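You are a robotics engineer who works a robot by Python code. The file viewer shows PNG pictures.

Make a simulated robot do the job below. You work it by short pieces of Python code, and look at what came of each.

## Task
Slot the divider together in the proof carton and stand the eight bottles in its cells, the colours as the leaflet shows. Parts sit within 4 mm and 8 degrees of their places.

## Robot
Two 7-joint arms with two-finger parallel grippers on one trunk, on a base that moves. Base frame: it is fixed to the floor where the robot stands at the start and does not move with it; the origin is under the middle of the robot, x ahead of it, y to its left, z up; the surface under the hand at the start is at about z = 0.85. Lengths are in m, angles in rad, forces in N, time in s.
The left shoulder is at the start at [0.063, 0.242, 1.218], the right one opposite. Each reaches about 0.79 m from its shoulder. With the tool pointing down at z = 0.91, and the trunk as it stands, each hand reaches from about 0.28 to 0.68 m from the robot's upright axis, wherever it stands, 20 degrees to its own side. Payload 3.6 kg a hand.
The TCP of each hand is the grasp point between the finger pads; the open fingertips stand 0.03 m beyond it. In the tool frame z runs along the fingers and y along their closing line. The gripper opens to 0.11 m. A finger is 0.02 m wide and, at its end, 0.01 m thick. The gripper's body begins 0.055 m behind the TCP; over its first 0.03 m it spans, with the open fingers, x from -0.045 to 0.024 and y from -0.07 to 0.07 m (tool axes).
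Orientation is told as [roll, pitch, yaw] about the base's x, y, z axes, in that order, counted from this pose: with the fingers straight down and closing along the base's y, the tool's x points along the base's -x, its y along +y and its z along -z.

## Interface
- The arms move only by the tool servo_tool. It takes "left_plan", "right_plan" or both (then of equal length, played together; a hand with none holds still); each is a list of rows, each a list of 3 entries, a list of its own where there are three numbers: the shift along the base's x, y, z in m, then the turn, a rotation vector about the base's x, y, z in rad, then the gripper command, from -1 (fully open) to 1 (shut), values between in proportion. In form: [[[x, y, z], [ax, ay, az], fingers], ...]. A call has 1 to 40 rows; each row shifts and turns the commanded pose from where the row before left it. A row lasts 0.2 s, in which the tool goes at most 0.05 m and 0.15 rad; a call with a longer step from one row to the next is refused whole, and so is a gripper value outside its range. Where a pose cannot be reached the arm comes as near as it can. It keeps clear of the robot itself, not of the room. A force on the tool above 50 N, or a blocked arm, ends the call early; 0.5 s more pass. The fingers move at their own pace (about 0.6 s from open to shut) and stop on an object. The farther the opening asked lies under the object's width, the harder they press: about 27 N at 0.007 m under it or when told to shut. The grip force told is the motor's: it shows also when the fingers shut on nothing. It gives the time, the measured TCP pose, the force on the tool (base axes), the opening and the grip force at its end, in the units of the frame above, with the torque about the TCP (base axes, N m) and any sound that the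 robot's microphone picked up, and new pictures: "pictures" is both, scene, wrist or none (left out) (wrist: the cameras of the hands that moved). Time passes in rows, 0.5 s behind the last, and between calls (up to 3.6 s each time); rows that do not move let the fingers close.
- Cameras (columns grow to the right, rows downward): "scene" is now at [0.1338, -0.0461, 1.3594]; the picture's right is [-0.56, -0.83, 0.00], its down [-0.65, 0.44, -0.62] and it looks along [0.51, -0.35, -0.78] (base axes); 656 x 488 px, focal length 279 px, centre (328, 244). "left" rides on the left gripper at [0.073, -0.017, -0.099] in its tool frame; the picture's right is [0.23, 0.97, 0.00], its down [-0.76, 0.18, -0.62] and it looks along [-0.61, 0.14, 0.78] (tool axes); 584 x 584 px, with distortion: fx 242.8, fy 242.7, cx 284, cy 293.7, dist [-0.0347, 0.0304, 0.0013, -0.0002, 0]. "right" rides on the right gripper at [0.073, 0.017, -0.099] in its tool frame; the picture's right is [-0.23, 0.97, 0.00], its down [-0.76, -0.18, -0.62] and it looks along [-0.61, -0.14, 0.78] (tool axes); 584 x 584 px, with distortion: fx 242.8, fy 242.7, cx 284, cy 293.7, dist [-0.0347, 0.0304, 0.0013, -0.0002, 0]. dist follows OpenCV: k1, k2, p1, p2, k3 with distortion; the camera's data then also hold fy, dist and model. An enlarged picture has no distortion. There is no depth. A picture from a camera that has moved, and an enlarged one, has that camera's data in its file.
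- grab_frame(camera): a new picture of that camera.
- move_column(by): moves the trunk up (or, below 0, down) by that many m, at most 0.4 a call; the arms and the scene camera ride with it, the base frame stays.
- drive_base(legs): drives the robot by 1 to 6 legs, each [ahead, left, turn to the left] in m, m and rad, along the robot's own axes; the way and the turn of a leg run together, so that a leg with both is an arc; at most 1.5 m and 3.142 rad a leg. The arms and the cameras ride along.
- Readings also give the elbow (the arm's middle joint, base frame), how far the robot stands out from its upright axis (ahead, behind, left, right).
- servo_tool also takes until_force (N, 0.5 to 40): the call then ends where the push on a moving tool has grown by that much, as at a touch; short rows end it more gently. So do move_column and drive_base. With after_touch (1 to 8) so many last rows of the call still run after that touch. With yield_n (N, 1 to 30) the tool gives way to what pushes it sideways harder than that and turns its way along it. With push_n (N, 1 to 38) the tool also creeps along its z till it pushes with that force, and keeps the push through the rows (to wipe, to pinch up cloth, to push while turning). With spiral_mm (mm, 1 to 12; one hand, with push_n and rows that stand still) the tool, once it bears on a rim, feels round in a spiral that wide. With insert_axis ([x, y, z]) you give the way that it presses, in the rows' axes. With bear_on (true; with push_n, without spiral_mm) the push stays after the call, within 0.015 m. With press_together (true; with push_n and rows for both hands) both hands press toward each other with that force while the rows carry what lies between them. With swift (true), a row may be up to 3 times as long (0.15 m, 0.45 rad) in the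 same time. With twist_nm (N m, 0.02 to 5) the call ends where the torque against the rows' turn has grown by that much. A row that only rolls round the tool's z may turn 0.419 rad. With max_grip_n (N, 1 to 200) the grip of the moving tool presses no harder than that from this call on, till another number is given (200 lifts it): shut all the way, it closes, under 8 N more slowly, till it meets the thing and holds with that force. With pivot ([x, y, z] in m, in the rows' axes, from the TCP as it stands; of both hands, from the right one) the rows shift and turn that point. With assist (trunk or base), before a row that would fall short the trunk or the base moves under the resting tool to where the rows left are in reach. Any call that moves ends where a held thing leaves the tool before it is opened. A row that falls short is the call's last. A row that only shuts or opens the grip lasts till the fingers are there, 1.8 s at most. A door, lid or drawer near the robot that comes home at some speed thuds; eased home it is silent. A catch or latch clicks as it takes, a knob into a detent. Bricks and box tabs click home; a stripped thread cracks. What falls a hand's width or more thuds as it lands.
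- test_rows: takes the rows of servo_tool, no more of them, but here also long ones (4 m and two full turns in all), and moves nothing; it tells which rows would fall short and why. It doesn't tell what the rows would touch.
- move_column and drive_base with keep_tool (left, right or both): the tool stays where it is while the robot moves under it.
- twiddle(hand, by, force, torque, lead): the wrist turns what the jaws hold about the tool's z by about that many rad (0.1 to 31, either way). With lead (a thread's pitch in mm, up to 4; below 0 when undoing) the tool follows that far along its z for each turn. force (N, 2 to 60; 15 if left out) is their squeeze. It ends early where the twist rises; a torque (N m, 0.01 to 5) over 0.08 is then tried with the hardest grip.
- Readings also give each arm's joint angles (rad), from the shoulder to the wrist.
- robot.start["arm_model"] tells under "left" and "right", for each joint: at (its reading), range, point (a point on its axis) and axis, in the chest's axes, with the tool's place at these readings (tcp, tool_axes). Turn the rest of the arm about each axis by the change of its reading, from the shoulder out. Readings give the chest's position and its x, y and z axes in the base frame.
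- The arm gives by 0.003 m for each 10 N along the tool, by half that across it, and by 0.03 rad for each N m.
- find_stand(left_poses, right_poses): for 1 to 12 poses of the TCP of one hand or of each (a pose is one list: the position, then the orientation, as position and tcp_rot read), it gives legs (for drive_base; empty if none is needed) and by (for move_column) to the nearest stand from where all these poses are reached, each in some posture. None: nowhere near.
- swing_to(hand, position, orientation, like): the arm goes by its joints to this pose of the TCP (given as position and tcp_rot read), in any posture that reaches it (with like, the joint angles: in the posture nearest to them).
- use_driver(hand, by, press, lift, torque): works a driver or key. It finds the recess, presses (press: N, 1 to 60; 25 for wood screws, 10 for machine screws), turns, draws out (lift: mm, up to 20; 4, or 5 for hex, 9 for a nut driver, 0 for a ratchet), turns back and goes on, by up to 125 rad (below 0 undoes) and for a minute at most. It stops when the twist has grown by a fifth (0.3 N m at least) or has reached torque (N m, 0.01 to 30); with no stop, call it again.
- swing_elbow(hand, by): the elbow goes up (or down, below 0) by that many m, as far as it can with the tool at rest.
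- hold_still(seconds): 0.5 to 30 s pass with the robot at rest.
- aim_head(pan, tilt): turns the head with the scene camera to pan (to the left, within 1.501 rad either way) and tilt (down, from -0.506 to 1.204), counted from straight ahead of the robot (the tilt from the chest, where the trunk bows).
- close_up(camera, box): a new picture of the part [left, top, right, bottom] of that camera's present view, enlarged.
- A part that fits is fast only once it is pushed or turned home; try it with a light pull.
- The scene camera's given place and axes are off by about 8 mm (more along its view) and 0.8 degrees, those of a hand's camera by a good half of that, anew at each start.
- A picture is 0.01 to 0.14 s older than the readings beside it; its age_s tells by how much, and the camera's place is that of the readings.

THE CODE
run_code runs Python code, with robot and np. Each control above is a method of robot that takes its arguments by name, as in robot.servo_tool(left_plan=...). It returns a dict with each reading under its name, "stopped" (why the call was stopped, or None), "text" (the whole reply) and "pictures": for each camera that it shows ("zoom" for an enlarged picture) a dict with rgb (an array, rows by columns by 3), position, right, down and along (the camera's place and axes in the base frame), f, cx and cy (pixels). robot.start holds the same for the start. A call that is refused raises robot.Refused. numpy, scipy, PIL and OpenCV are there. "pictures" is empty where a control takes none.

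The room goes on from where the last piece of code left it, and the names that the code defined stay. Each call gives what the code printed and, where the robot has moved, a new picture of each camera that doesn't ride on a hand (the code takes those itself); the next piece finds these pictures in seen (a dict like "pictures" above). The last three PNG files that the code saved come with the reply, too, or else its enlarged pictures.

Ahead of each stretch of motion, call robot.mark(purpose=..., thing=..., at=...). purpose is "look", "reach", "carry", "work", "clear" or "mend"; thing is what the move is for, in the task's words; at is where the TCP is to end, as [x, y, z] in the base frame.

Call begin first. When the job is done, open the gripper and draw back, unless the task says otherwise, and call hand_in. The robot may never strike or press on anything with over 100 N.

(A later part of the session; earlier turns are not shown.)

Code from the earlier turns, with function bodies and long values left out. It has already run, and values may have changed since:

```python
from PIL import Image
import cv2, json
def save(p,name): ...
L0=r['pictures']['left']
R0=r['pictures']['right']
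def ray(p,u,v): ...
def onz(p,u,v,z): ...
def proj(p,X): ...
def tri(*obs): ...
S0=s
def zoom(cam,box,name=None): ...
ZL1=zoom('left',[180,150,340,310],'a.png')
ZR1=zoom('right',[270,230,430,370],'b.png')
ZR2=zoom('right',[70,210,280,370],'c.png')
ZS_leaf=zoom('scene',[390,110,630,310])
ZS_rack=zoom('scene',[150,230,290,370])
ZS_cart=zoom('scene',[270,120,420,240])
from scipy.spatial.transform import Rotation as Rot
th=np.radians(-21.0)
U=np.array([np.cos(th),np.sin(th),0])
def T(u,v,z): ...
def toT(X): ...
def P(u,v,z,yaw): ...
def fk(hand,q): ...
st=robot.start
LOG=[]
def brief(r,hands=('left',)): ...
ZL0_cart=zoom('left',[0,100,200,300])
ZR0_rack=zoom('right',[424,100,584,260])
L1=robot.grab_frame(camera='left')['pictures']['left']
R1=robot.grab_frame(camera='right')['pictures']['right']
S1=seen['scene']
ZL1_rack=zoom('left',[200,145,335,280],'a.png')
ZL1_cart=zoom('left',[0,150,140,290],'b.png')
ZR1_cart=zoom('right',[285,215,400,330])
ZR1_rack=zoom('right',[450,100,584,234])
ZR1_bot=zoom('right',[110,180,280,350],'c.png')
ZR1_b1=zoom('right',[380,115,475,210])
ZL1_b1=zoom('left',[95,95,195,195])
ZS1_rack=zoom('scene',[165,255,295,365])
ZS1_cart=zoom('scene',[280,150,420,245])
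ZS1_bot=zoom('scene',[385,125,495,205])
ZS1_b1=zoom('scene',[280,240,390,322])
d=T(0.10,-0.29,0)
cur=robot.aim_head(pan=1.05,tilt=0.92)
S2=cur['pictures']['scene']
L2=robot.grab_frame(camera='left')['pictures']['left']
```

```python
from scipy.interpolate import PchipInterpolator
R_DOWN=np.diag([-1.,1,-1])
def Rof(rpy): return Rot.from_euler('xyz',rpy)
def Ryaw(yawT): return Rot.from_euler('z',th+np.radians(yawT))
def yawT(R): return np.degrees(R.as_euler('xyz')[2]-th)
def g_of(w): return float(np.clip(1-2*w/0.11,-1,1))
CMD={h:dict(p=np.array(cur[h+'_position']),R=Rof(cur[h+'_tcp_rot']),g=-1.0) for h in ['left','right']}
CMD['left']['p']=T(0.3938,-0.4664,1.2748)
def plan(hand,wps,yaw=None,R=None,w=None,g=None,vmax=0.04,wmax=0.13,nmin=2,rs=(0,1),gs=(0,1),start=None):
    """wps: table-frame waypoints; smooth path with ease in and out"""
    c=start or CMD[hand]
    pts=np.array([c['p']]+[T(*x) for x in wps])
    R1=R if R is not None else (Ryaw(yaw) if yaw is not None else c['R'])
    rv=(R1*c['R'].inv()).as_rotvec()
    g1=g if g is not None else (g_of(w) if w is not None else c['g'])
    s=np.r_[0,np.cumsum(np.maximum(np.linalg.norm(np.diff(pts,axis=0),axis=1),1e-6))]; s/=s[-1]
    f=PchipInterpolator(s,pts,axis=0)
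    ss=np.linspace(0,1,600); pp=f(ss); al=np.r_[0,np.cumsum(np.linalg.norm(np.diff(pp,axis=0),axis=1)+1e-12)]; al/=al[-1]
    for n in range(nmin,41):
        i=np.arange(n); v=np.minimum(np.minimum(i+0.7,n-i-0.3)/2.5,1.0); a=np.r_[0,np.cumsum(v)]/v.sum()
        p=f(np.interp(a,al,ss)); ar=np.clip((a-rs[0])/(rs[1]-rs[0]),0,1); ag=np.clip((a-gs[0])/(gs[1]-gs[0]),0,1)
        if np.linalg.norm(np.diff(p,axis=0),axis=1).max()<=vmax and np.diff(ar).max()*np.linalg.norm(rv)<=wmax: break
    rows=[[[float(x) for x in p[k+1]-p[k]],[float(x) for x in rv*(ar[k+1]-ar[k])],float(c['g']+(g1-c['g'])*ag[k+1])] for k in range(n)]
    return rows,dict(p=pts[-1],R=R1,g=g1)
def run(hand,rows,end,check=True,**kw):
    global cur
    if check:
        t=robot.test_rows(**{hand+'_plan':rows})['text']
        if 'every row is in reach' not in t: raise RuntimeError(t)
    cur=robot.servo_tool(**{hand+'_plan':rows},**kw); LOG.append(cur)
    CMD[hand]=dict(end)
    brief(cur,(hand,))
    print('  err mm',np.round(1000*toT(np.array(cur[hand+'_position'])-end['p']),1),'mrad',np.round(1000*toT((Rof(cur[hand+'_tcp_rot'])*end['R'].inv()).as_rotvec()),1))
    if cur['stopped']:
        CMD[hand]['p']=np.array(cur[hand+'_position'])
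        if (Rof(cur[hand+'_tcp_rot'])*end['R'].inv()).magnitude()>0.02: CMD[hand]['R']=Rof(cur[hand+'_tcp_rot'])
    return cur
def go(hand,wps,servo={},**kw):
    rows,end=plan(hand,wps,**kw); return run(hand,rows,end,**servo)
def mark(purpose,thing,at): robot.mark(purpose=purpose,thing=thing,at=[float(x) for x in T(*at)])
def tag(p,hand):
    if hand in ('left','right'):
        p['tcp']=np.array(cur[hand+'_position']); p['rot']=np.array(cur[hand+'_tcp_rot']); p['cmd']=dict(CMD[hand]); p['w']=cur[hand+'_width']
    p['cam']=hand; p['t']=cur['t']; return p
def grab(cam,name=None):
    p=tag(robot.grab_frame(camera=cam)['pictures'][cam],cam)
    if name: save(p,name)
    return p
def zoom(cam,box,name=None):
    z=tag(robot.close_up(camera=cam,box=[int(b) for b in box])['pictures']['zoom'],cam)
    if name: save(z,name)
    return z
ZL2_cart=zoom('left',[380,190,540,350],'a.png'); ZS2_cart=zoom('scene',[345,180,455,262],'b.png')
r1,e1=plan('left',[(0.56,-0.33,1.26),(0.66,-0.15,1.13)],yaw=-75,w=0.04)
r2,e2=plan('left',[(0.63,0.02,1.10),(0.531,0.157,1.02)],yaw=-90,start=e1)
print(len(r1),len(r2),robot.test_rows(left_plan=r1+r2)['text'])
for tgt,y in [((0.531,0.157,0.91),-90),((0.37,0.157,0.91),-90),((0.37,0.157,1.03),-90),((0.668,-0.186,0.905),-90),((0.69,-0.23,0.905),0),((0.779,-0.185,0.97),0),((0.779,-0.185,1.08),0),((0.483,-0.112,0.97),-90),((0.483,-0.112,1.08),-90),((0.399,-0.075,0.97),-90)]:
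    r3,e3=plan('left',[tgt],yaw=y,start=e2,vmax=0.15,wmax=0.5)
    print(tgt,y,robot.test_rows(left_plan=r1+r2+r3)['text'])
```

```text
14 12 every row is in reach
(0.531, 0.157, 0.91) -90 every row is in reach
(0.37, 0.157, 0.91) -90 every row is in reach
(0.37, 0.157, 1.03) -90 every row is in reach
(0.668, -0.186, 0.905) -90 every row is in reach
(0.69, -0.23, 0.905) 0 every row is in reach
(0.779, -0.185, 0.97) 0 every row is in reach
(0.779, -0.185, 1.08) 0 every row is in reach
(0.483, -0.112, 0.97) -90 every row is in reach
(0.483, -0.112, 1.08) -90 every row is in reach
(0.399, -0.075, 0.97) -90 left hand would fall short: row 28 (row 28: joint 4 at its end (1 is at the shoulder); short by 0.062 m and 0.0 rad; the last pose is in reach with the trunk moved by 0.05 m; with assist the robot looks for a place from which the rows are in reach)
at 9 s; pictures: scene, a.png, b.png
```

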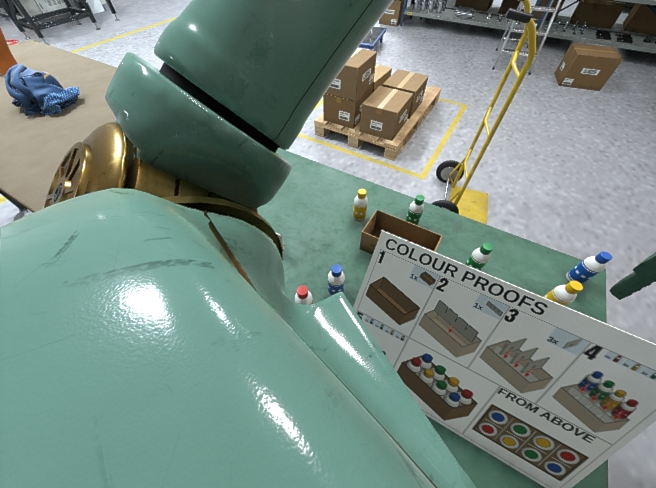

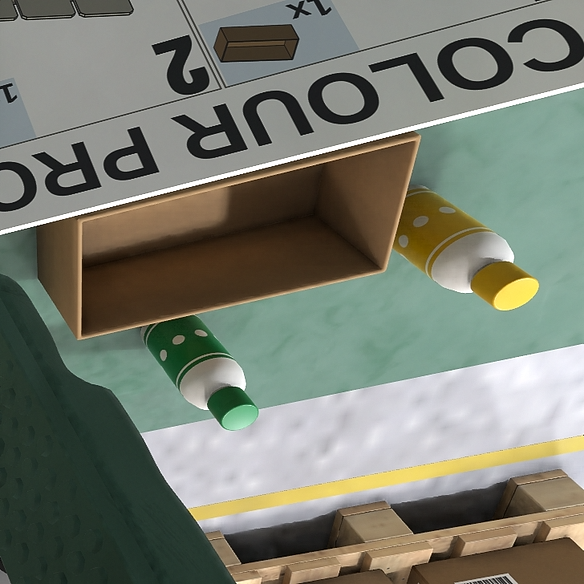

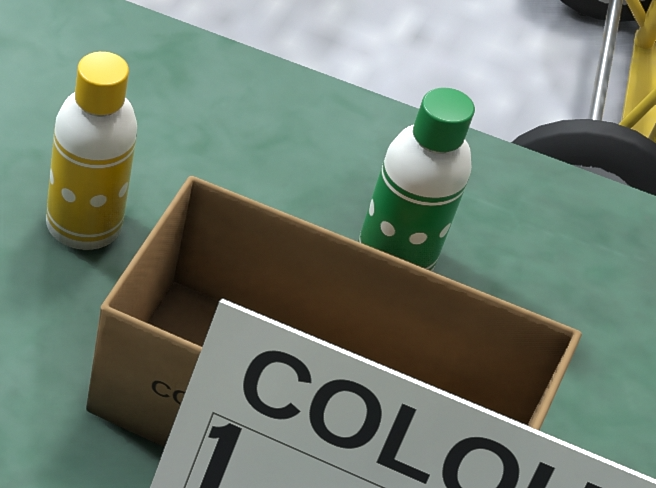

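```python
mark('reach','long divider strip',(0.531,0.157,0.91))
go('left',[(0.56,-0.34,1.255),(0.655,-0.17,1.12)],yaw=-70)
L3=grab('left','a.png')
cc=np.array([T(0.668+a*0.045,-0.186+b*0.088,z) for a in (-1,1) for b in (-1,1) for z in (0.85,0.926)])
def boxof(p,X,m=8):
    q=proj(p,X); H,W=p['rgb'].shape[:2]
    return [max(0,q[:,0].min()-m),max(0,q[:,1].min()-m),min(W,q[:,0].max()+m),min(H,q[:,1].max()+m)]
ZL3_cart=zoom('left',boxof(L3,cc),'b.png')
```

```text
t 12.0 stopped: None
left T [ 0.6544 -0.1705  1.1213] rot [0.002, 0.003, -1.591] F [0.6, 0.5, -0.3] M [0.02, -0.02, -0.03] w 0.11 gf 0.0
  q [1.782, 1.182, -1.787, 1.834, 2.169, -1.799, 0.492] elbowT [0.5133 0.0778 1.3328]
  chest [0.0029, -0.315, 1.3191] base [-0.0141, -0.2987, -0.878]
  * left joints allow a turn about the tool's z of : [3.665, -2.618]
  err mm [-0.6 -0.5  1.3] mrad [ 3.5 -0.9 -2.8]
at 12 s; pictures: scene, a.png, b.png
```

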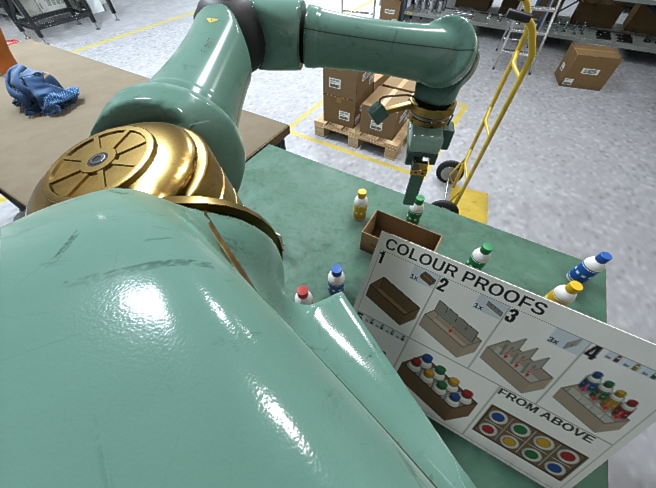

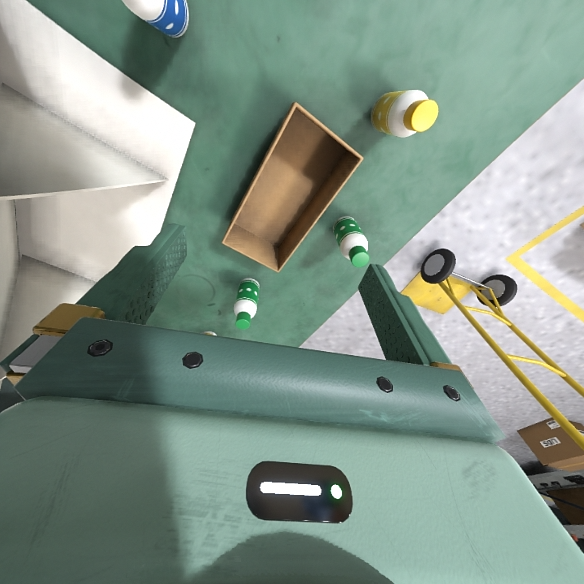

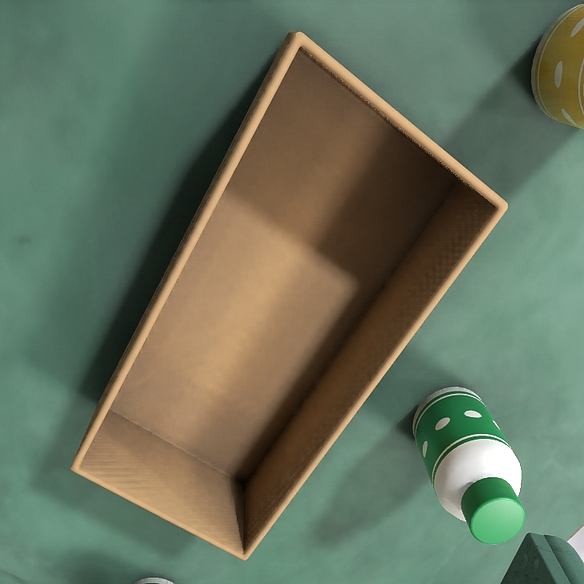

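```python
ZL3_y=zoom('left',[355,65,455,165]); ZS3_g=zoom('scene',[360,85,490,215],'c.png')
go('left',[(0.625,0.02,1.10),(0.531,0.157,1.0)],yaw=-90,w=0.03)
L4=grab('left','a.png')
rk=np.array([T(u,0.157+b*0.09,z) for u in (0.47,0.535) for b in (-1,1) for z in (0.85,0.91)])
ZL4_rack=zoom('left',boxof(L4,rk),'b.png')
```

```text
t 14.9 stopped: None
left T [0.5344 0.1578 0.9996] rot [-0.002, -0.004, -1.94] F [0.8, 0.0, 0.8] M [0.01, 0.03, 0.03] w 0.0292 gf 0.0
  q [1.824, 2.135, -2.072, 1.885, 1.815, -1.534, -0.806] elbowT [0.263  0.2172 1.2768]
  chest [0.0029, -0.3149, 1.3188] base [-0.0141, -0.2987, -0.878]
  * left joints allow a turn about the tool's z of : [2.269, -3.84]
  err mm [ 3.4  0.8 -0.4] mrad [-4.   2.  -2.7]
at 15 s; pictures: scene, c.png, a.png, b.png
```

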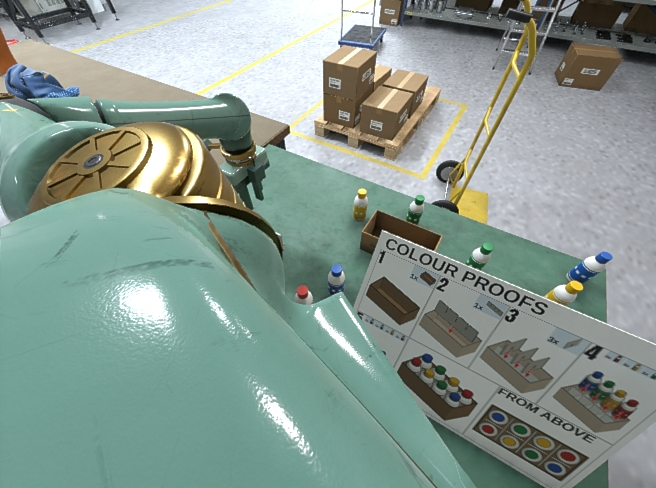

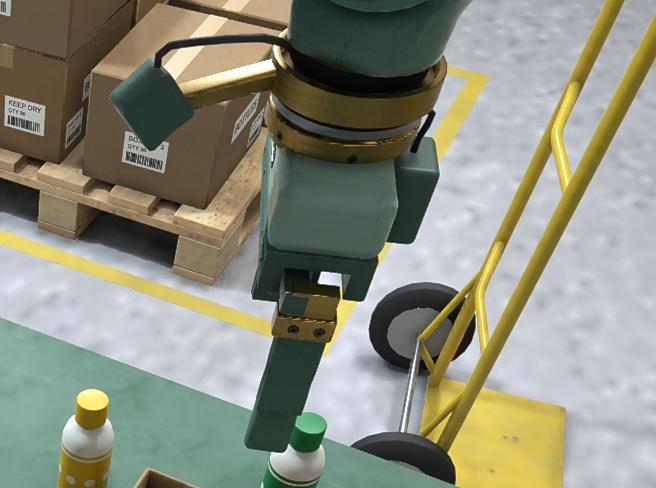

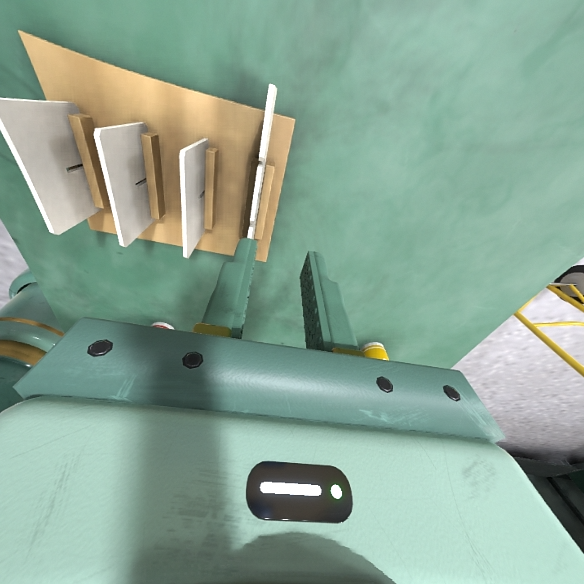

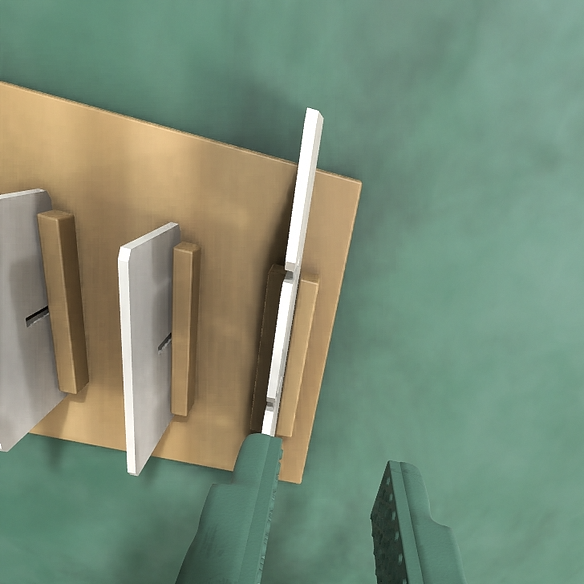

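```python
L0['tcp']=np.array(st['left_position']);L0['rot']=np.array(st['left_tcp_rot'])
L1['tcp']=np.array([0.3483, -0.0141, 1.2744]);L1['rot']=np.array([0.001, 0.003, 0.001])
L2['tcp']=T(0.3937,-0.4655,1.2741);L2['rot']=np.array([-0.001, 0.0, -0.876])
for p in [L0,L1,L2,L3,L4]:
    Rt=Rof(p['rot']).as_matrix()@R_DOWN
    print(Rt.T@(p['position']-p['tcp']),Rt.T@p['right'],Rt.T@p['along'])
ZL4_a=zoom('left',[170,75,320,270],'a.png'); ZL4_b=zoom('left',[0,20,180,260],'b.png'); ZL4_f=zoom('left',[215,215,345,345],'c.png')
print(ZL4_a['position'],ZL4_b['position'],L4['position'])
```

```text
[ 0.0735 -0.0174 -0.099 ] [0.2252 0.9743 0.001 ] [-0.6079  0.1396  0.7816]
[ 0.0732 -0.0161 -0.0991] [0.2259 0.9741 0.0003] [-0.6085  0.1409  0.7808]
[ 0.0726 -0.0193 -0.0995] [ 0.2266  0.9739 -0.0009] [-0.6062  0.1418  0.7826]
[ 0.0734 -0.0176 -0.0979] [0.2269 0.9739 0.0007] [-0.6066  0.1408  0.7825]
[ 0.073  -0.0189 -0.1001] [ 0.2287  0.9735 -0.0005] [-0.6067  0.143   0.7819]
[0.5645 0.031  1.0994] [0.5645 0.031  1.0994] [0.5645 0.031  1.0994]
at 15 s; pictures: a.png, b.png, c.png
```

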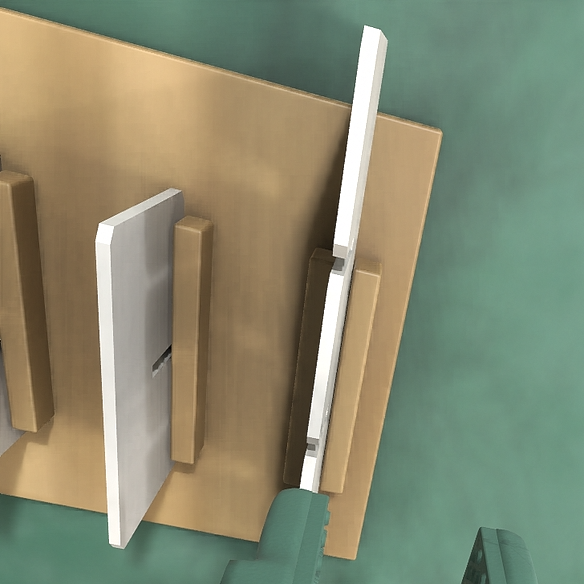

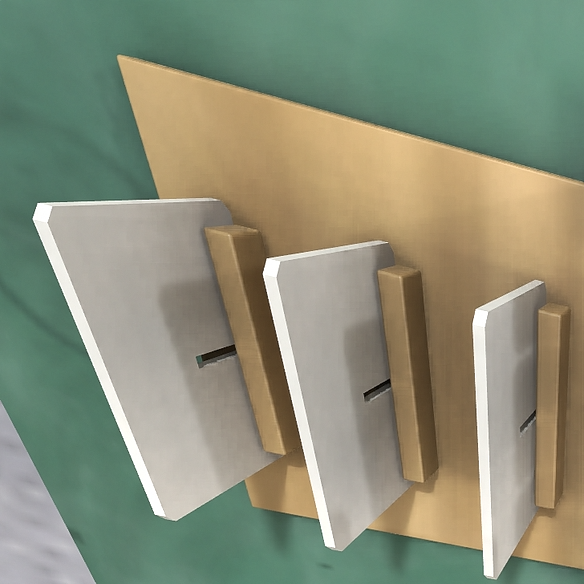

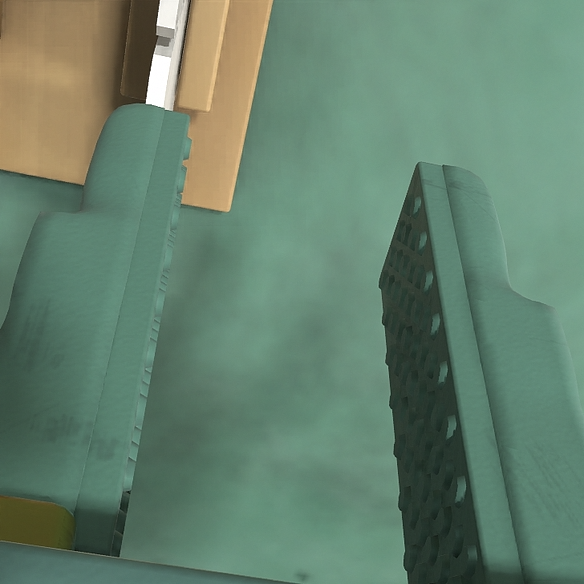

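```python
from scipy.optimize import least_squares
def orth(M):
    u_,_,v_=np.linalg.svd(M); return u_@v_
def camR(p): return orth(np.array([p['right'],p['down'],p['along']]).T)
MOUNT={}
for h,sg in (('left',1),('right',-1)):
    r_=np.array([0.2272*sg,0.9738,0]);a_=np.array([-0.607,0.1416*sg,0.782]);MOUNT[h]=(orth(np.array([r_,np.cross(a_,r_),a_]).T),np.array([0.0732,-0.0171*sg,-0.099]))
def toolpose(p):
    Rm,tm=MOUNT[p['cam']]; Rt=camR(p)@Rm.T; return Rt,np.array(p['position'])-Rt@tm
for p in [L0,L1,L2,ZL1,ZL0_cart,ZL1_rack,ZL1_cart,ZL1_b1,ZL2_cart]: p['cam']='left'
for p in [R0,R1,ZR1,ZR2,ZR0_rack,ZR1_cart,ZR1_rack,ZR1_bot,ZR1_b1]: p['cam']='right'
for p in [S0,S1,S2,ZS_leaf,ZS_rack,ZS_cart,ZS1_rack,ZS1_cart,ZS1_bot,ZS1_b1,ZS2_cart]: p['cam']='scene'
CORR={k:np.zeros(6) for k in ['left','right','scene']}
def fix(p,corr=None,extra=None):
    c=(corr or CORR)[p['cam']]; R=camR(p); o=np.array(p['position'])+R@c[3:]; R=R@Rot.from_rotvec(c[:3]).as_matrix()
    if extra is not None: R=Rot.from_rotvec(extra[:3]).as_matrix()@R; o=o+extra[3:]
    q=dict(p); q.update(position=o,right=R[:,0],down=R[:,1],along=R[:,2]); return q
OBS={
'rA':[(ZL1,549,217),(ZL1_rack,532,207),(ZL4_b,117,56),(ZS_rack,198,446)],
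'rB':[(ZL1,299,37),(ZL1_rack,281,21),(ZL4_b,252,506),(ZS_rack,478,384)],
'c3L':[(ZL1,487,273),(ZL1_rack,467,252),(ZL4_b,41,220),(ZS_rack,214,346)],
'c3R':[(ZL1,327,171),(ZL1_rack,312,145),(ZL4_b,161,516),(ZS_rack,382,311)],
'c2L':[(ZL1,418,361),(ZL1_rack,400,345),(ZL4_b,270,276),(ZS_rack,222,250)],
'c2R':[(ZL1,266,273),(ZL1_rack,251,251),(ZL4_b,331,547),(ZS_rack,379,219)],
'c1L':[(ZL1,358,439),(ZL1_rack,342,428),(ZL4_b,479,326),(ZL4_a,103,241),(ZS_rack,228,165)],
'c1R':[(ZL1,212,361),(ZL1_rack,198,344),(ZL4_b,489,576),(ZL4_a,114,545),(ZS_rack,377,138)],
'lL':[(ZL1,377,545),(ZL1_rack,359,544),(ZL4_a,372,32),(ZS_rack,153,103)],
'lR':[(ZL1,77,398),(ZL1_rack,62,380),(ZS_rack,453,52)],
'FL':[(ZL1_cart,450,347),(ZL2_cart,416,137),(ZL3_cart,298,39),(ZS_cart,253,301),(ZS2_cart,105,308),(ZR1,446,232)],
'BL':[(ZL1_cart,421,476),(ZL2_cart,383,270),(ZL3_cart,502,206),(ZS_cart,222,210),(ZS2_cart,193,180),(ZR1,387,350)],
'BR':[(ZL1_cart,6,298),(ZL2_cart,80,335),(ZL3_cart,245,555),(ZS_cart,486,171),(ZS2_cart,576,333),(ZR1,93,322)],
'FR':[(ZL2_cart,79,221),(ZL3_cart,77,468),(ZS_cart,538,257),(ZR1,121,196)],
'FLb':[(ZL1_cart,529,289),(ZS_cart,252,390),(ZS2_cart,87,409)],
'FRb':[(ZL1_cart,133,86),(ZS_cart,519,346)],
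'yel1':[(ZS_cart,126,166),(ZR1,483,412),(ZL2_cart,517,294),(ZS2_cart,103,69),(L3,423,116)],
'grn1':[(ZS_cart,328,85),(ZR1,221,455),(ZL1_cart,176,526),(ZL2_cart,240,417),(ZS2_cart,448,105),(ZL3_cart,497,521)],
}
FOBS=[(ZL4_f,188,114,1,-1,0.03),(ZL4_f,418,162,1,1,0.03),(ZL4_f,378,285,-1,1,0.03),(ZL1,22,280,1,-1,.11),(ZL1,27,368,-1,-1,.11),(L0,369,265,1,1,.11),(L0,359,291,-1,1,.11)]
def vkey(p): return (p['cam'],)+tuple(np.round(p['position'],4))
def BA(OBS,FOBS,sp=0.0005,sr=0.001,verbose=True):
    names=list(OBS); views=sorted({vkey(o[0]) for n in names for o in OBS[n]})
    X0=np.array([tri(*[(fix(p),u,v) for p,u,v in OBS[n]])[0] for n in names])
    x0=np.r_[CORR['left'],CORR['right'],CORR['scene'],0.0095,0.0005,0.03,X0.ravel(),np.zeros(6*len(views))]
    def un(x): return dict(left=x[:6],right=x[6:12],scene=x[12:18]),x[18:21],x[21:21+3*len(names)].reshape(-1,3),x[21+3*len(names):].reshape(-1,6)
    def res(x,det=False):
        c,fp,X,E=un(x); r=[]; D={}; cache={}
        for n,Xi in zip(names,X):
            for p,u,v in OBS[n]:
                if id(p) not in cache: cache[id(p)]=fix(p,c,E[views.index(vkey(p))])
                e=proj(cache[id(p)],Xi)[0]-[u,v]; r+=list(e/1.5); D.setdefault(n,[]).append(np.round(e,1).tolist())
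        for p,u,v,sx,sy,w in FOBS:
            Rt,t=toolpose(p); e=proj(fix(p,c),t+Rt@np.array([sx*fp[0],sy*(w/2+fp[1]),fp[2]]))[0]-[u,v]; r+=list(e/(1+p['f']/500)); D.setdefault('f',[]).append(np.round(e,1).tolist())
        for k,m in (('left',1),('right',1),('scene',1.7)): r+=list(c[k][:3]/(0.007*m))+list(c[k][3:]/(0.004*m))
        r+=list((fp-[0.0095,0.0005,0.03])/[0.001,0.0007,0.001])
        r+=list((E/([sr]*3+[sp]*3)).ravel())
        return D if det else np.array(r)
    so=least_squares(res,x0,x_scale=0.001,loss='soft_l1',f_scale=1.5)
    c,fp,X,E=un(so.x); sd=np.sqrt(np.diag(np.linalg.inv(so.jac.T@so.jac)))
    print('cost',so.cost,len(so.fun),len(x0)); 
    for i,k in enumerate(c): print(k,c[k],sd[6*i:6*i+6])
    print('finger',fp)
    if verbose:
        D=res(so.x,True)
        for n,Xi in zip(names,X): print(n,toT(Xi),D[n])
        print(D.get('f'))
        for v_,e in zip(views,E): print(v_[0],np.array(v_[1:]),np.round(e*1000,1))
    return c,{n:toT(Xi) for n,Xi in zip(names,X)}
c_,PT=BA(OBS,FOBS)
c2_,PT2=BA(OBS,[],verbose=False)
for p in (L3,L4): print(toT(toolpose(p)[1]),toT(p['cmd']['p']))
```

```text
cost 43.23304546134672 241 123
left [-0.0048  0.0002  0.0072  0.0027 -0.0015 -0.0012] [0.0023 0.0017 0.0015 0.0003 0.0008 0.0014]
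right [ 0.0053 -0.      0.0025 -0.0026 -0.005  -0.0019] [0.0061 0.0052 0.0038 0.0026 0.0031 0.0024]
scene [-0.0035 -0.004   0.0002 -0.0023 -0.0043 -0.0008] [0.0038 0.004  0.0025 0.0026 0.0024 0.0016]
finger [0.0099 0.0006 0.03  ]
rA [0.341  0.223  0.8568] [[0.5, 1.6], [-0.7, -0.2], [-0.1, -0.0], [0.9, 1.0]]
rB [0.3414 0.084  0.8568] [[-1.2, -0.4], [0.7, 0.2], [-0.0, -0.2], [-0.3, -0.1]]
c3L [0.3609 0.1918 0.9232] [[-0.9, 0.1], [-1.2, -0.8], [-0.2, -0.8], [-0.1, -0.2]]
c3R [0.3615 0.1151 0.9237] [[2.1, -1.8], [1.2, 0.3], [0.7, 1.0], [-0.0, -2.2]]
c2L [0.4106 0.1916 0.9233] [[-1.2, 0.8], [-1.3, -1.0], [-0.3, -0.9], [0.2, 0.1]]
c2R [0.4113 0.1155 0.9236] [[0.7, -0.5], [0.8, -0.4], [0.3, 0.4], [-0.0, -1.4]]
c1L [0.4606 0.192  0.9232] [[-1.3, 1.2], [-2.7, -0.1], [-0.3, -2.0], [-0.3, 0.3], [0.7, 0.7]]
c1R [0.4608 0.1156 0.9235] [[0.4, 0.2], [-0.9, -0.7], [-0.6, -0.0], [0.4, -0.3], [-0.3, -0.7]]
lL [0.5107 0.2381 0.9214] [[1.4, 0.7], [2.0, 0.0], [0.6, 1.8], [-3.6, 4.2]]
lR [0.5125 0.0722 0.9216] [[0.1, -2.0], [-0.0, 0.9], [-0.4, -0.9]]
FL [ 0.6263 -0.0993  0.9214] [[-0.0, -0.7], [0.4, 1.0], [0.2, -0.2], [0.0, 0.8], [0.5, -0.2], [0.2, -0.1]]
BL [ 0.7133 -0.0988  0.9212] [[-0.4, 0.3], [-0.6, -0.9], [-0.4, 0.0], [-0.7, -0.4], [-1.1, -0.5], [-0.9, 0.2]]
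BR [ 0.7144 -0.2738  0.9209] [[1.3, 0.5], [0.1, 2.2], [-0.7, 1.5], [1.6, -0.8], [-0.6, 1.1], [0.7, -0.5]]
FR [ 0.6281 -0.2744  0.9197] [[0.7, 0.0], [0.1, -0.2], [-0.0, -0.1], [-0.8, -0.2]]
FLb [ 0.6259 -0.0978  0.8486] [[-0.4, -0.1], [-0.3, 0.8], [0.1, -0.4]]
FRb [ 0.6247 -0.2743  0.8498] [[0.1, -0.0], [0.1, -0.2]]
yel1 [ 0.7265 -0.0445  0.952 ] [[0.8, 1.0], [0.8, 0.7], [-0.5, -0.8], [0.6, -0.6], [0.8, -0.3]]
grn1 [ 0.7839 -0.1853  0.9513] [[0.5, 0.9], [-0.1, -0.3], [-0.1, 0.2], [0.7, 0.0], [0.2, -0.1], [0.3, 0.3]]
[[-0.6, 1.7], [0.2, 0.6], [1.7, -4.3], [0.8, -0.0], [-1.1, 21.5], [0.8, -1.4], [-2.0, -3.0]]
left [ 0.1395 -0.5322  1.3736] [-0.1 -0.5  0.   0.2  0.   0.1]
left [ 0.2748 -0.0305  1.2739] [ 0.2 -0.  -0.2 -0.1  0.1  0. ]
left [ 0.2754 -0.0304  1.3737] [-0.2  0.5  0.3 -0.1 -0.3 -0.4]
left [ 0.5335 -0.3202  1.2194] [-0.3 -0.  -0.1 -0.  -0.1  0.2]
left [0.5645 0.031  1.0994] [ 0.2 -0.  -0.4  0.1  0.2  0. ]
right [ 0.2412 -0.4577  1.2998] [ 0.1  0.1 -0.  -0.1 -0.  -0. ]
scene [ 0.0912 -0.3144  1.4588] [ 0.4 -0.6  0.1  0.1  0.1  0.1]
scene [ 0.1338 -0.0461  1.3594] [ 0.1  0.7 -0.  -0.1  0.  -0.1]
cost 29.26601159169567 227 123
left [-0.0065  0.0004  0.0074  0.0029 -0.0022 -0.0017] [0.0034 0.0022 0.0017 0.001  0.0023 0.0026]
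right [ 0.0049  0.0003  0.0025 -0.0025 -0.005  -0.0021] [0.0061 0.0052 0.0039 0.0026 0.0033 0.0028]
scene [-0.0027 -0.0047  0.0002 -0.0021 -0.0039 -0.0012] [0.0039 0.0044 0.0027 0.0027 0.003  0.0026]
finger [0.0095 0.0005 0.03  ]
[ 0.6537 -0.1704  1.1202] [ 0.655 -0.17   1.12 ]
[0.5328 0.1576 1.0007] [0.531 0.157 1.   ]
at 15 s; pictures: none, as the robot has not moved
```

```python
FOBS=[f for f in FOBS if not (f[0] is ZL1 and f[3]==-1)]
CORR,PT=BA(OBS,FOBS,verbose=False)
def zat(cam,X,size,name=None,full=None):
    full=full or grab(cam); q=proj(fix(full),T(*X))[0]; H,W=full['rgb'].shape[:2]
    x0=int(np.clip(q[0]-size/2,0,W-size)); y0=int(np.clip(q[1]-size/2,0,H-size))
    return zoom(cam,[x0,y0,x0+size,y0+size],name)
def oz(p,u,v,z): return toT(onz(fix(p),u,v,z))
def onplane(p,u,v,n,c):
    o,d=ray(fix(p),u,v); return toT(o+d*(c-o@n)/(d@n))
Za=zat('left',(0.511,0.218,0.923),98,'a.png'); Zb=zat('left',(0.511,0.17,0.923),98,'b.png')
Image.fromarray(cv2.resize(ZL1['rgb'][300:570,60:400],None,fx=3,fy=3,interpolation=cv2.INTER_CUBIC)).save('c.png')
```

```text
cost 32.15256064763835 239 123
left [-0.0053  0.0002  0.0075  0.0028 -0.002  -0.001 ] [0.0023 0.0017 0.0015 0.0003 0.0007 0.0014]
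right [ 0.0054 -0.0001  0.0026 -0.0026 -0.0052 -0.0017] [0.0061 0.0052 0.0038 0.0026 0.0031 0.0024]
scene [-0.0033 -0.0041  0.0004 -0.0023 -0.0039 -0.0006] [0.0037 0.004  0.0025 0.0026 0.0024 0.0016]
finger [0.0103 0.0005 0.0299]
at 15 s; pictures: a.png, b.png, c.png
```

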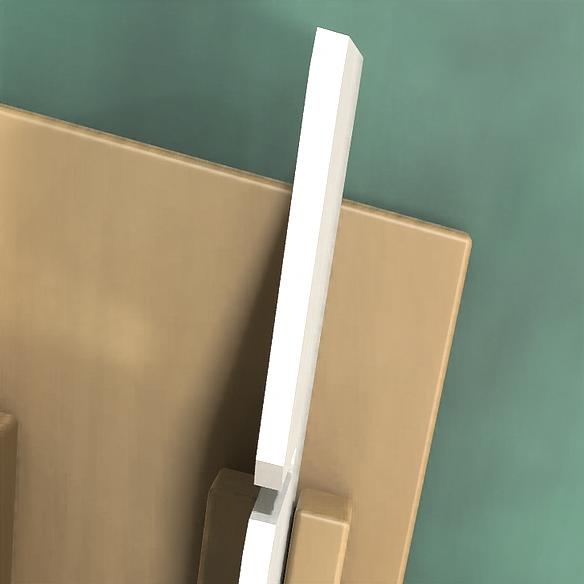

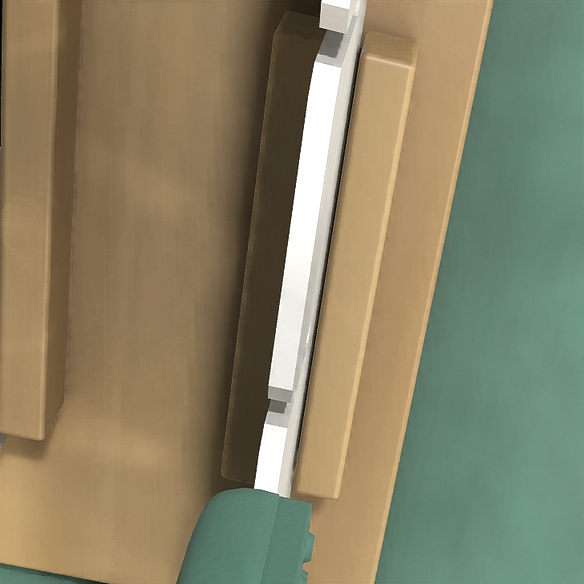

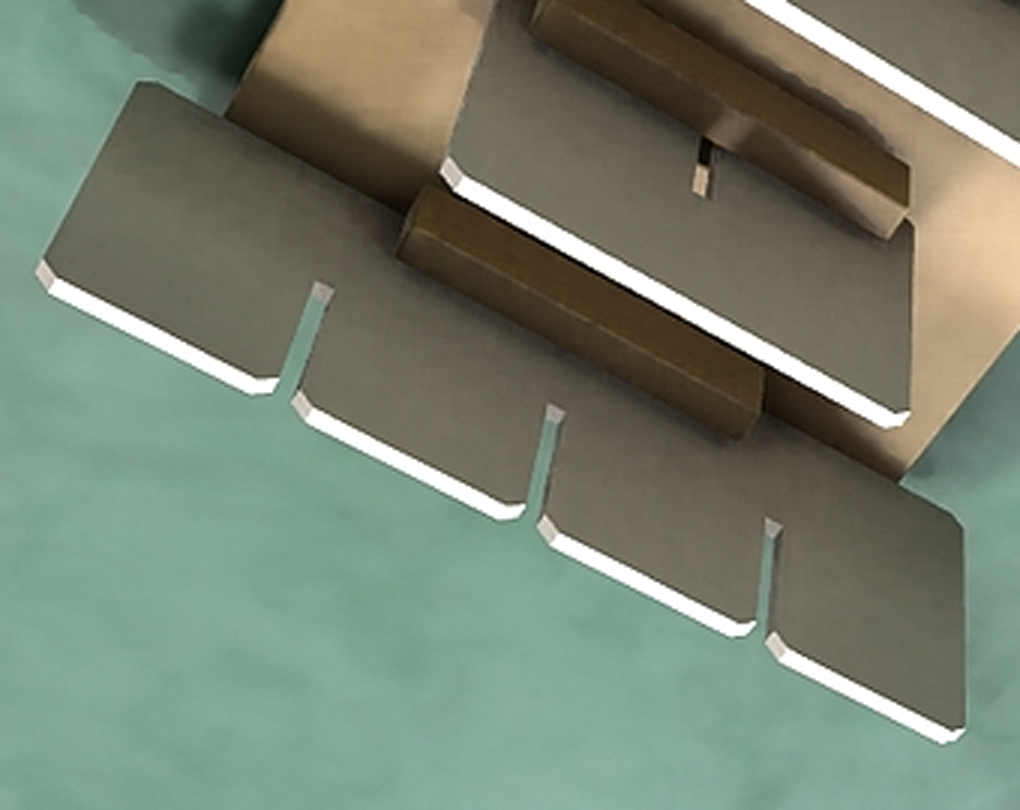

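```python
def c3(u,v): return (60+(u+.5)/3-.5,300+(v+.5)/3-.5)
OBS['s1a']=[(Za,270,463),(ZL1,*c3(783,654))]
OBS['s1b']=[(Za,263,521),(Zb,326,64),(ZL1,*c3(736,630))]
OBS['s2a']=[(Zb,281,388),(ZL1,*c3(553,539))]
OBS['s2b']=[(Zb,275,425),(ZL1,*c3(503,513))]
OBS.pop('lL'); OBS['lLc']=[(Za,333,31),(ZL1,*c3(964,729))]
CORR,PT=BA(OBS,FOBS,verbose=False)
for k in PT: print(k,PT[k])
zt=0.9233
for n,p,u,v,z in [('endA',Za,317,27,zt-.003),('endB',Za,349,35,zt-.003),('1',Za,256,461,zt),('2',Za,284,465,zt),('3',Za,254,485,zt-.003),('3b',Za,281,489,zt-.003),('4',Za,252,511,zt-.003),('5',Za,250,519,zt),('6',Za,276,524,zt),('7',Zb,269,386,zt),('8',Zb,293,390,zt),('9',Zb,255,488,zt),('10',Zb,278,492,zt),('bot',Za,364,57,0.8598)]: print(n,oz(p,u,v,z))
for n,(u,v) in dict(blc=(137,82),bl=(158,82),tlc=(44,257),br=(948,511),brc=(963,529),trc=(965,724),sl1a=(316,281),sl1b=(334,290),sl2a=(548,404),sl2b=(565,412),sl3a=(765,518),sl3b=(782,526)).items(): print(n,onplane(ZL1,*c3(u,v),U,0.5095))
for n,(u,v) in dict(tl=(52,203),tl2=(48,222),bl=(217,199),slt=(196,356),slt2=(201,368),tr=(169,518),tr2=(176,520)).items(): print(n,onplane(ZL4_b,u,v,U,0.3627))
```

```text
cost 33.224991272306575 253 135
left [-0.0048  0.0004  0.0073  0.0027 -0.0019 -0.0009] [0.0023 0.0017 0.0015 0.0003 0.0007 0.0014]
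right [ 0.0055 -0.0001  0.0027 -0.0026 -0.0053 -0.0018] [0.0062 0.0052 0.0038 0.0026 0.0032 0.0024]
scene [-0.0028 -0.0033  0.0008 -0.0027 -0.0035 -0.0002] [0.0037 0.0041 0.0025 0.0026 0.0024 0.0016]
finger [0.0102 0.0005 0.0299]
rA [0.3409 0.223  0.8564]
rB [0.3413 0.0841 0.8563]
c3L [0.3608 0.1918 0.9228]
c3R [0.3614 0.1152 0.9232]
c2L [0.4105 0.1917 0.9228]
c2R [0.4112 0.1155 0.923 ]
c1L [0.4605 0.1921 0.9225]
c1R [0.4608 0.1156 0.9229]
lR [0.5126 0.0723 0.9207]
FL [ 0.6262 -0.0993  0.9209]
BL [ 0.7132 -0.0989  0.9208]
BR [ 0.7142 -0.2738  0.9204]
FR [ 0.6279 -0.2744  0.9192]
FLb [ 0.6257 -0.0979  0.8482]
FRb [ 0.6247 -0.2745  0.849 ]
yel1 [ 0.7263 -0.0447  0.9517]
grn1 [ 0.7838 -0.1854  0.9508]
s1a [0.5106 0.2026 0.9218]
s1b [0.5106 0.1962 0.9195]
s2a [0.5109 0.1584 0.9221]
s2b [0.5107 0.1519 0.9193]
lLc [0.5104 0.2393 0.9177]
endA [0.509  0.2388 0.9203]
endB [0.512  0.2389 0.9203]
1 [0.5092 0.2024 0.9233]
2 [0.5122 0.2027 0.9233]
3 [0.5092 0.1994 0.9203]
3b [0.5122 0.1997 0.9203]
4 [0.5094 0.1968 0.9203]
5 [0.5094 0.1966 0.9233]
6 [0.5123 0.1968 0.9233]
7 [0.5094 0.1585 0.9233]
8 [0.5124 0.1587 0.9233]
9 [0.5095 0.1441 0.9233]
10 [0.5125 0.1442 0.9233]
bot [0.5123 0.2389 0.8598]
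blc [0.5095 0.0691 0.8592]
bl [0.5095 0.072  0.8558]
tlc [0.5095 0.069  0.9187]
br [0.5095 0.2356 0.8552]
brc [0.5095 0.2391 0.8585]
trc [0.5095 0.2391 0.9175]
sl1a [0.5095 0.1084 0.8885]
sl1b [0.5095 0.1116 0.8884]
sl2a [0.5095 0.1522 0.8886]
sl2b [0.5095 0.1555 0.8883]
sl3a [0.5095 0.1961 0.8884]
sl3b [0.5095 0.1997 0.8881]
tl [0.3627 0.195  0.9202]
tl2 [0.3627 0.1914 0.9232]
bl [0.3627 0.1948 0.8621]
slt [0.3627 0.1553 0.8904]
slt2 [0.3627 0.1516 0.8898]
tr [0.3627 0.1143 0.9221]
tr2 [0.3627 0.1126 0.9199]
at 15 s; pictures: none, as the robot has not moved
```

```python
def pose(hand,pr=True):
    p=grab(hand); Rt,t=toolpose(p); R=Rot.from_matrix(Rt@R_DOWN)
    if pr: print('  pose',toT(t),'yawT',round(yawT(R),2),'toolz',toT(Rt[:,2]),'err mm',np.round(1000*toT(t-CMD[hand]['p']),1))
    return toT(t),R,p
pose('left')
go('left',[(0.514,0.1545,0.972),(0.5108,0.154,0.955),(0.5108,0.154,0.927)],yaw=-89.6,vmax=0.02)
_,_,L5=pose('left'); save(L5,'a.png')
ZL5=zoom('left',[215,0,375,300],'b.png')
```

```text
pose [0.5328 0.1576 1.0007] yawT -90.07 toolz [-0.0015 -0.004  -1.    ] err mm [1.8 0.6 0.7]
t 16.6 stopped: None
left T [0.5121 0.1531 0.9282] rot [0.001, 0.0, -1.933] F [0.5, -0.4, -0.5] M [0.0, -0.02, 0.02] w 0.0292 gf 0.0
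  q [1.936, 2.149, -2.36, 1.836, 1.613, -1.321, -0.855] elbowT [0.2618 0.2103 1.2486]
  chest [0.0028, -0.3149, 1.3194] base [-0.0141, -0.2987, -0.878]
  * left joints allow a turn about the tool's z of : [2.094, -3.84]
  err mm [ 1.3 -0.9  1.2] mrad [ 0.  -1.  -2.7]
  pose [0.5106 0.1538 0.9288] yawT -89.81 toolz [ 0.0008 -0.0007 -1.    ] err mm [-0.2 -0.2  1.8]
at 17 s; pictures: scene, a.png, b.png
```

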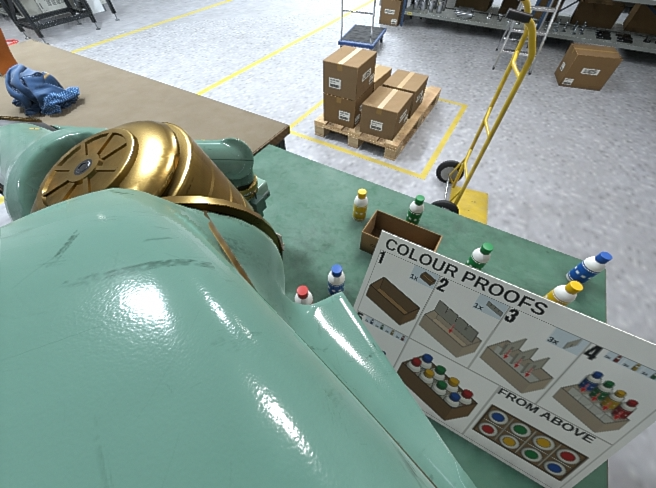

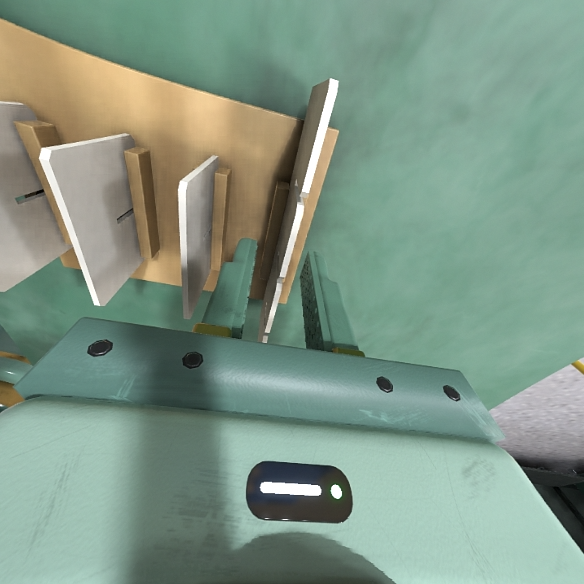

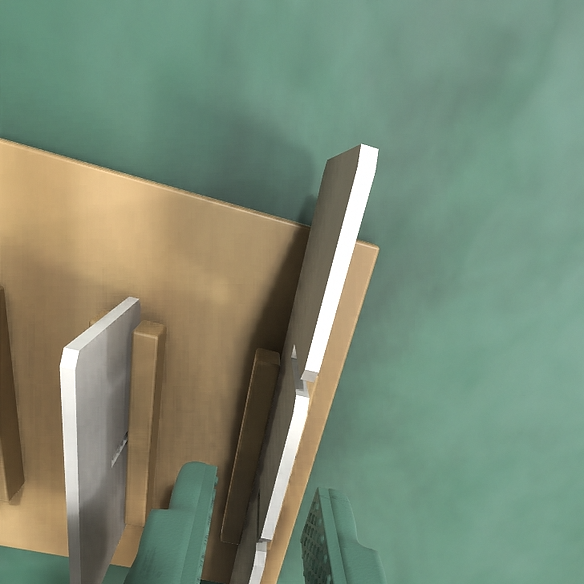

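```python
ZL5_b=zoom('left',[20,115,240,335]); ZL5_c=zoom('left',[255,65,395,225],'a.png')
print(oz(ZL5,370,147,0.9185),oz(ZL5,312,372,0.9218),oz(ZL5,270,540,0.9218),oz(ZL5,68,364,0.9228))
def grip(hand,w=None,g=None,n=1,**kw):
    g=g if g is not None else g_of(w); e=dict(CMD[hand]); e['g']=g
    return run(hand,[[[0,0,0],[0,0,0],g]]*n,e,check=False,**kw)
grip('left',g=1.0)
_,_,L6=pose('left'); ZL6_c=zoom('left',[255,65,395,225],'b.png'); save(ZL5_b,'c.png')
```

```text
[0.5114 0.2389 0.9185] [0.5115 0.202  0.9218] [0.5126 0.1576 0.9218] [0.4615 0.1925 0.9228]
t 17.1 stopped: None
left T [0.5118 0.1543 0.9301] rot [0.001, 0.0, -1.933] F [0.7, 0.0, -0.2] M [-0.03, -0.01, -0.02] w 0.0021 gf 26.7
  q [1.934, 2.149, -2.356, 1.838, 1.614, -1.323, -0.855] elbowT [0.2613 0.2142 1.2537]
  chest [0.0028, -0.3148, 1.3194] base [-0.0141, -0.2987, -0.878]
  * left_mean force : [0.11, -0.3, 0.51]
  * right_mean force : [0.05, -0.03, 0.04]
  * left joints allow a turn about the tool's z of : [2.094, -3.84]
  err mm [1.  0.3 3.1] mrad [ 0.  -1.  -2.7]
  pose [0.5102 0.1542 0.9292] yawT -89.87 toolz [ 0.     -0.0007 -1.    ] err mm [-0.6  0.2  2.2]
at 17 s; pictures: scene, a.png, b.png, c.png
```

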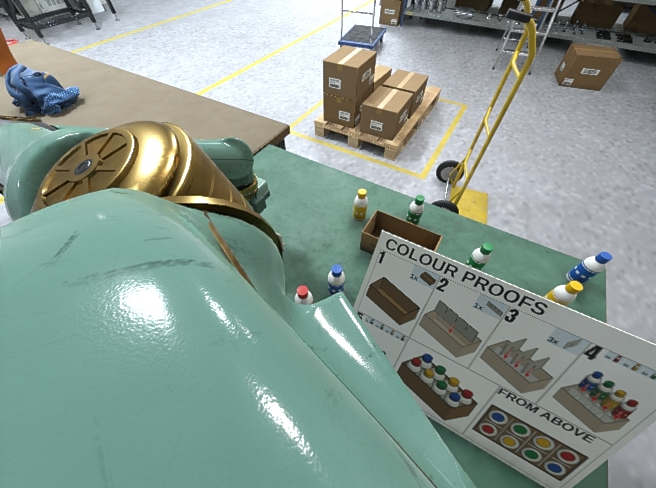

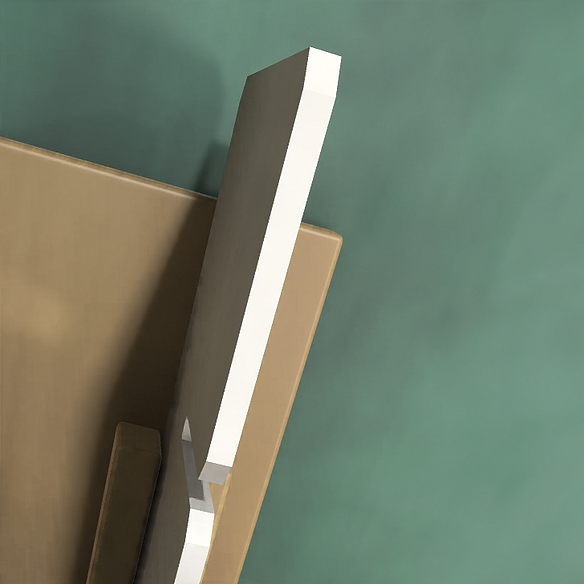

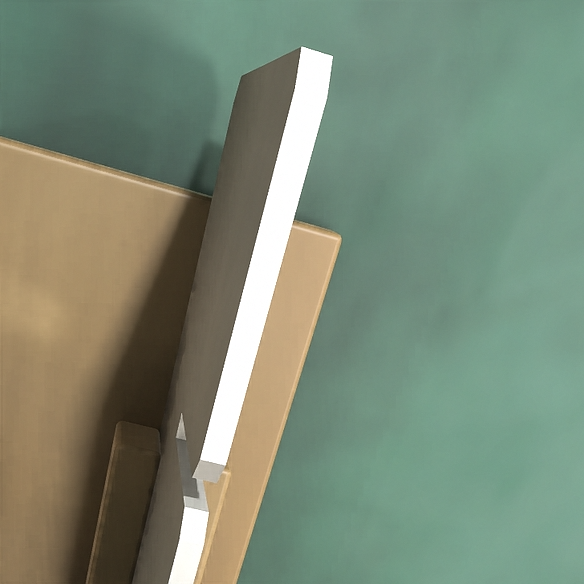

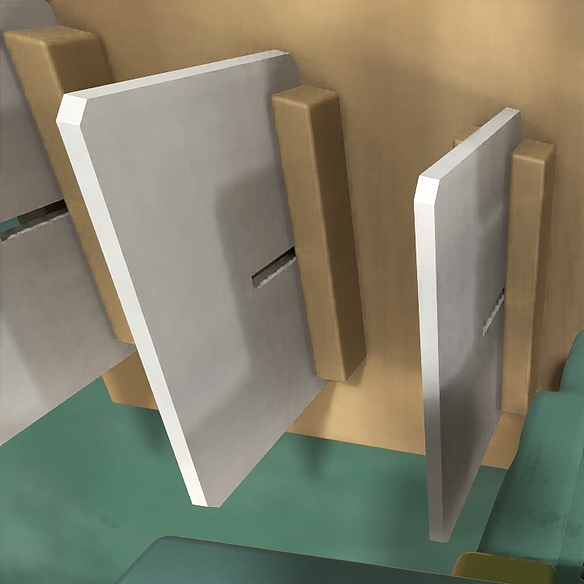

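```python
mark('carry','long divider strip',(0.6704,-0.1866,0.925))
go('left',[(0.5108,0.154,0.965),(0.53,0.13,1.03),(0.64,-0.08,1.05),(0.668,-0.18,1.03),(0.6704,-0.1866,1.003)],yaw=-89.5,vmax=0.035)
_,_,L7=pose('left'); save(L7,'a.png'); ZL7_c=zoom('left',[255,65,395,225],'b.png')
cc=np.array([T(*PT[k]) for k in ['FL','FR','BL','BR']])
ZL7=zoom('left',boxof(fix(L7),cc),'c.png')
```

```text
t 21.4 stopped: None
left T [ 0.6705 -0.1864  1.0023] rot [0.001, 0.0, -1.933] F [-0.2, 0.0, 0.2] M [0.02, -0.01, -0.02] w 0.0021 gf 27.0
  q [1.602, 1.045, -1.946, 1.658, 1.918, -1.393, -0.037] elbowT [0.5331 0.0426 1.3032]
  chest [0.0029, -0.3151, 1.319] base [-0.0141, -0.2987, -0.878]
  * left joints allow a turn about the tool's z of : [2.967, -3.142]
  err mm [ 0.1  0.2 -0.7] mrad [ 0.  -1.  -4.4]
  pose [ 0.6722 -0.1876  1.0024] yawT -89.83 toolz [-0.0011  0.0002 -1.    ] err mm [ 1.8 -1.  -0.6]
at 21 s; pictures: scene, a.png, b.png, c.png
```

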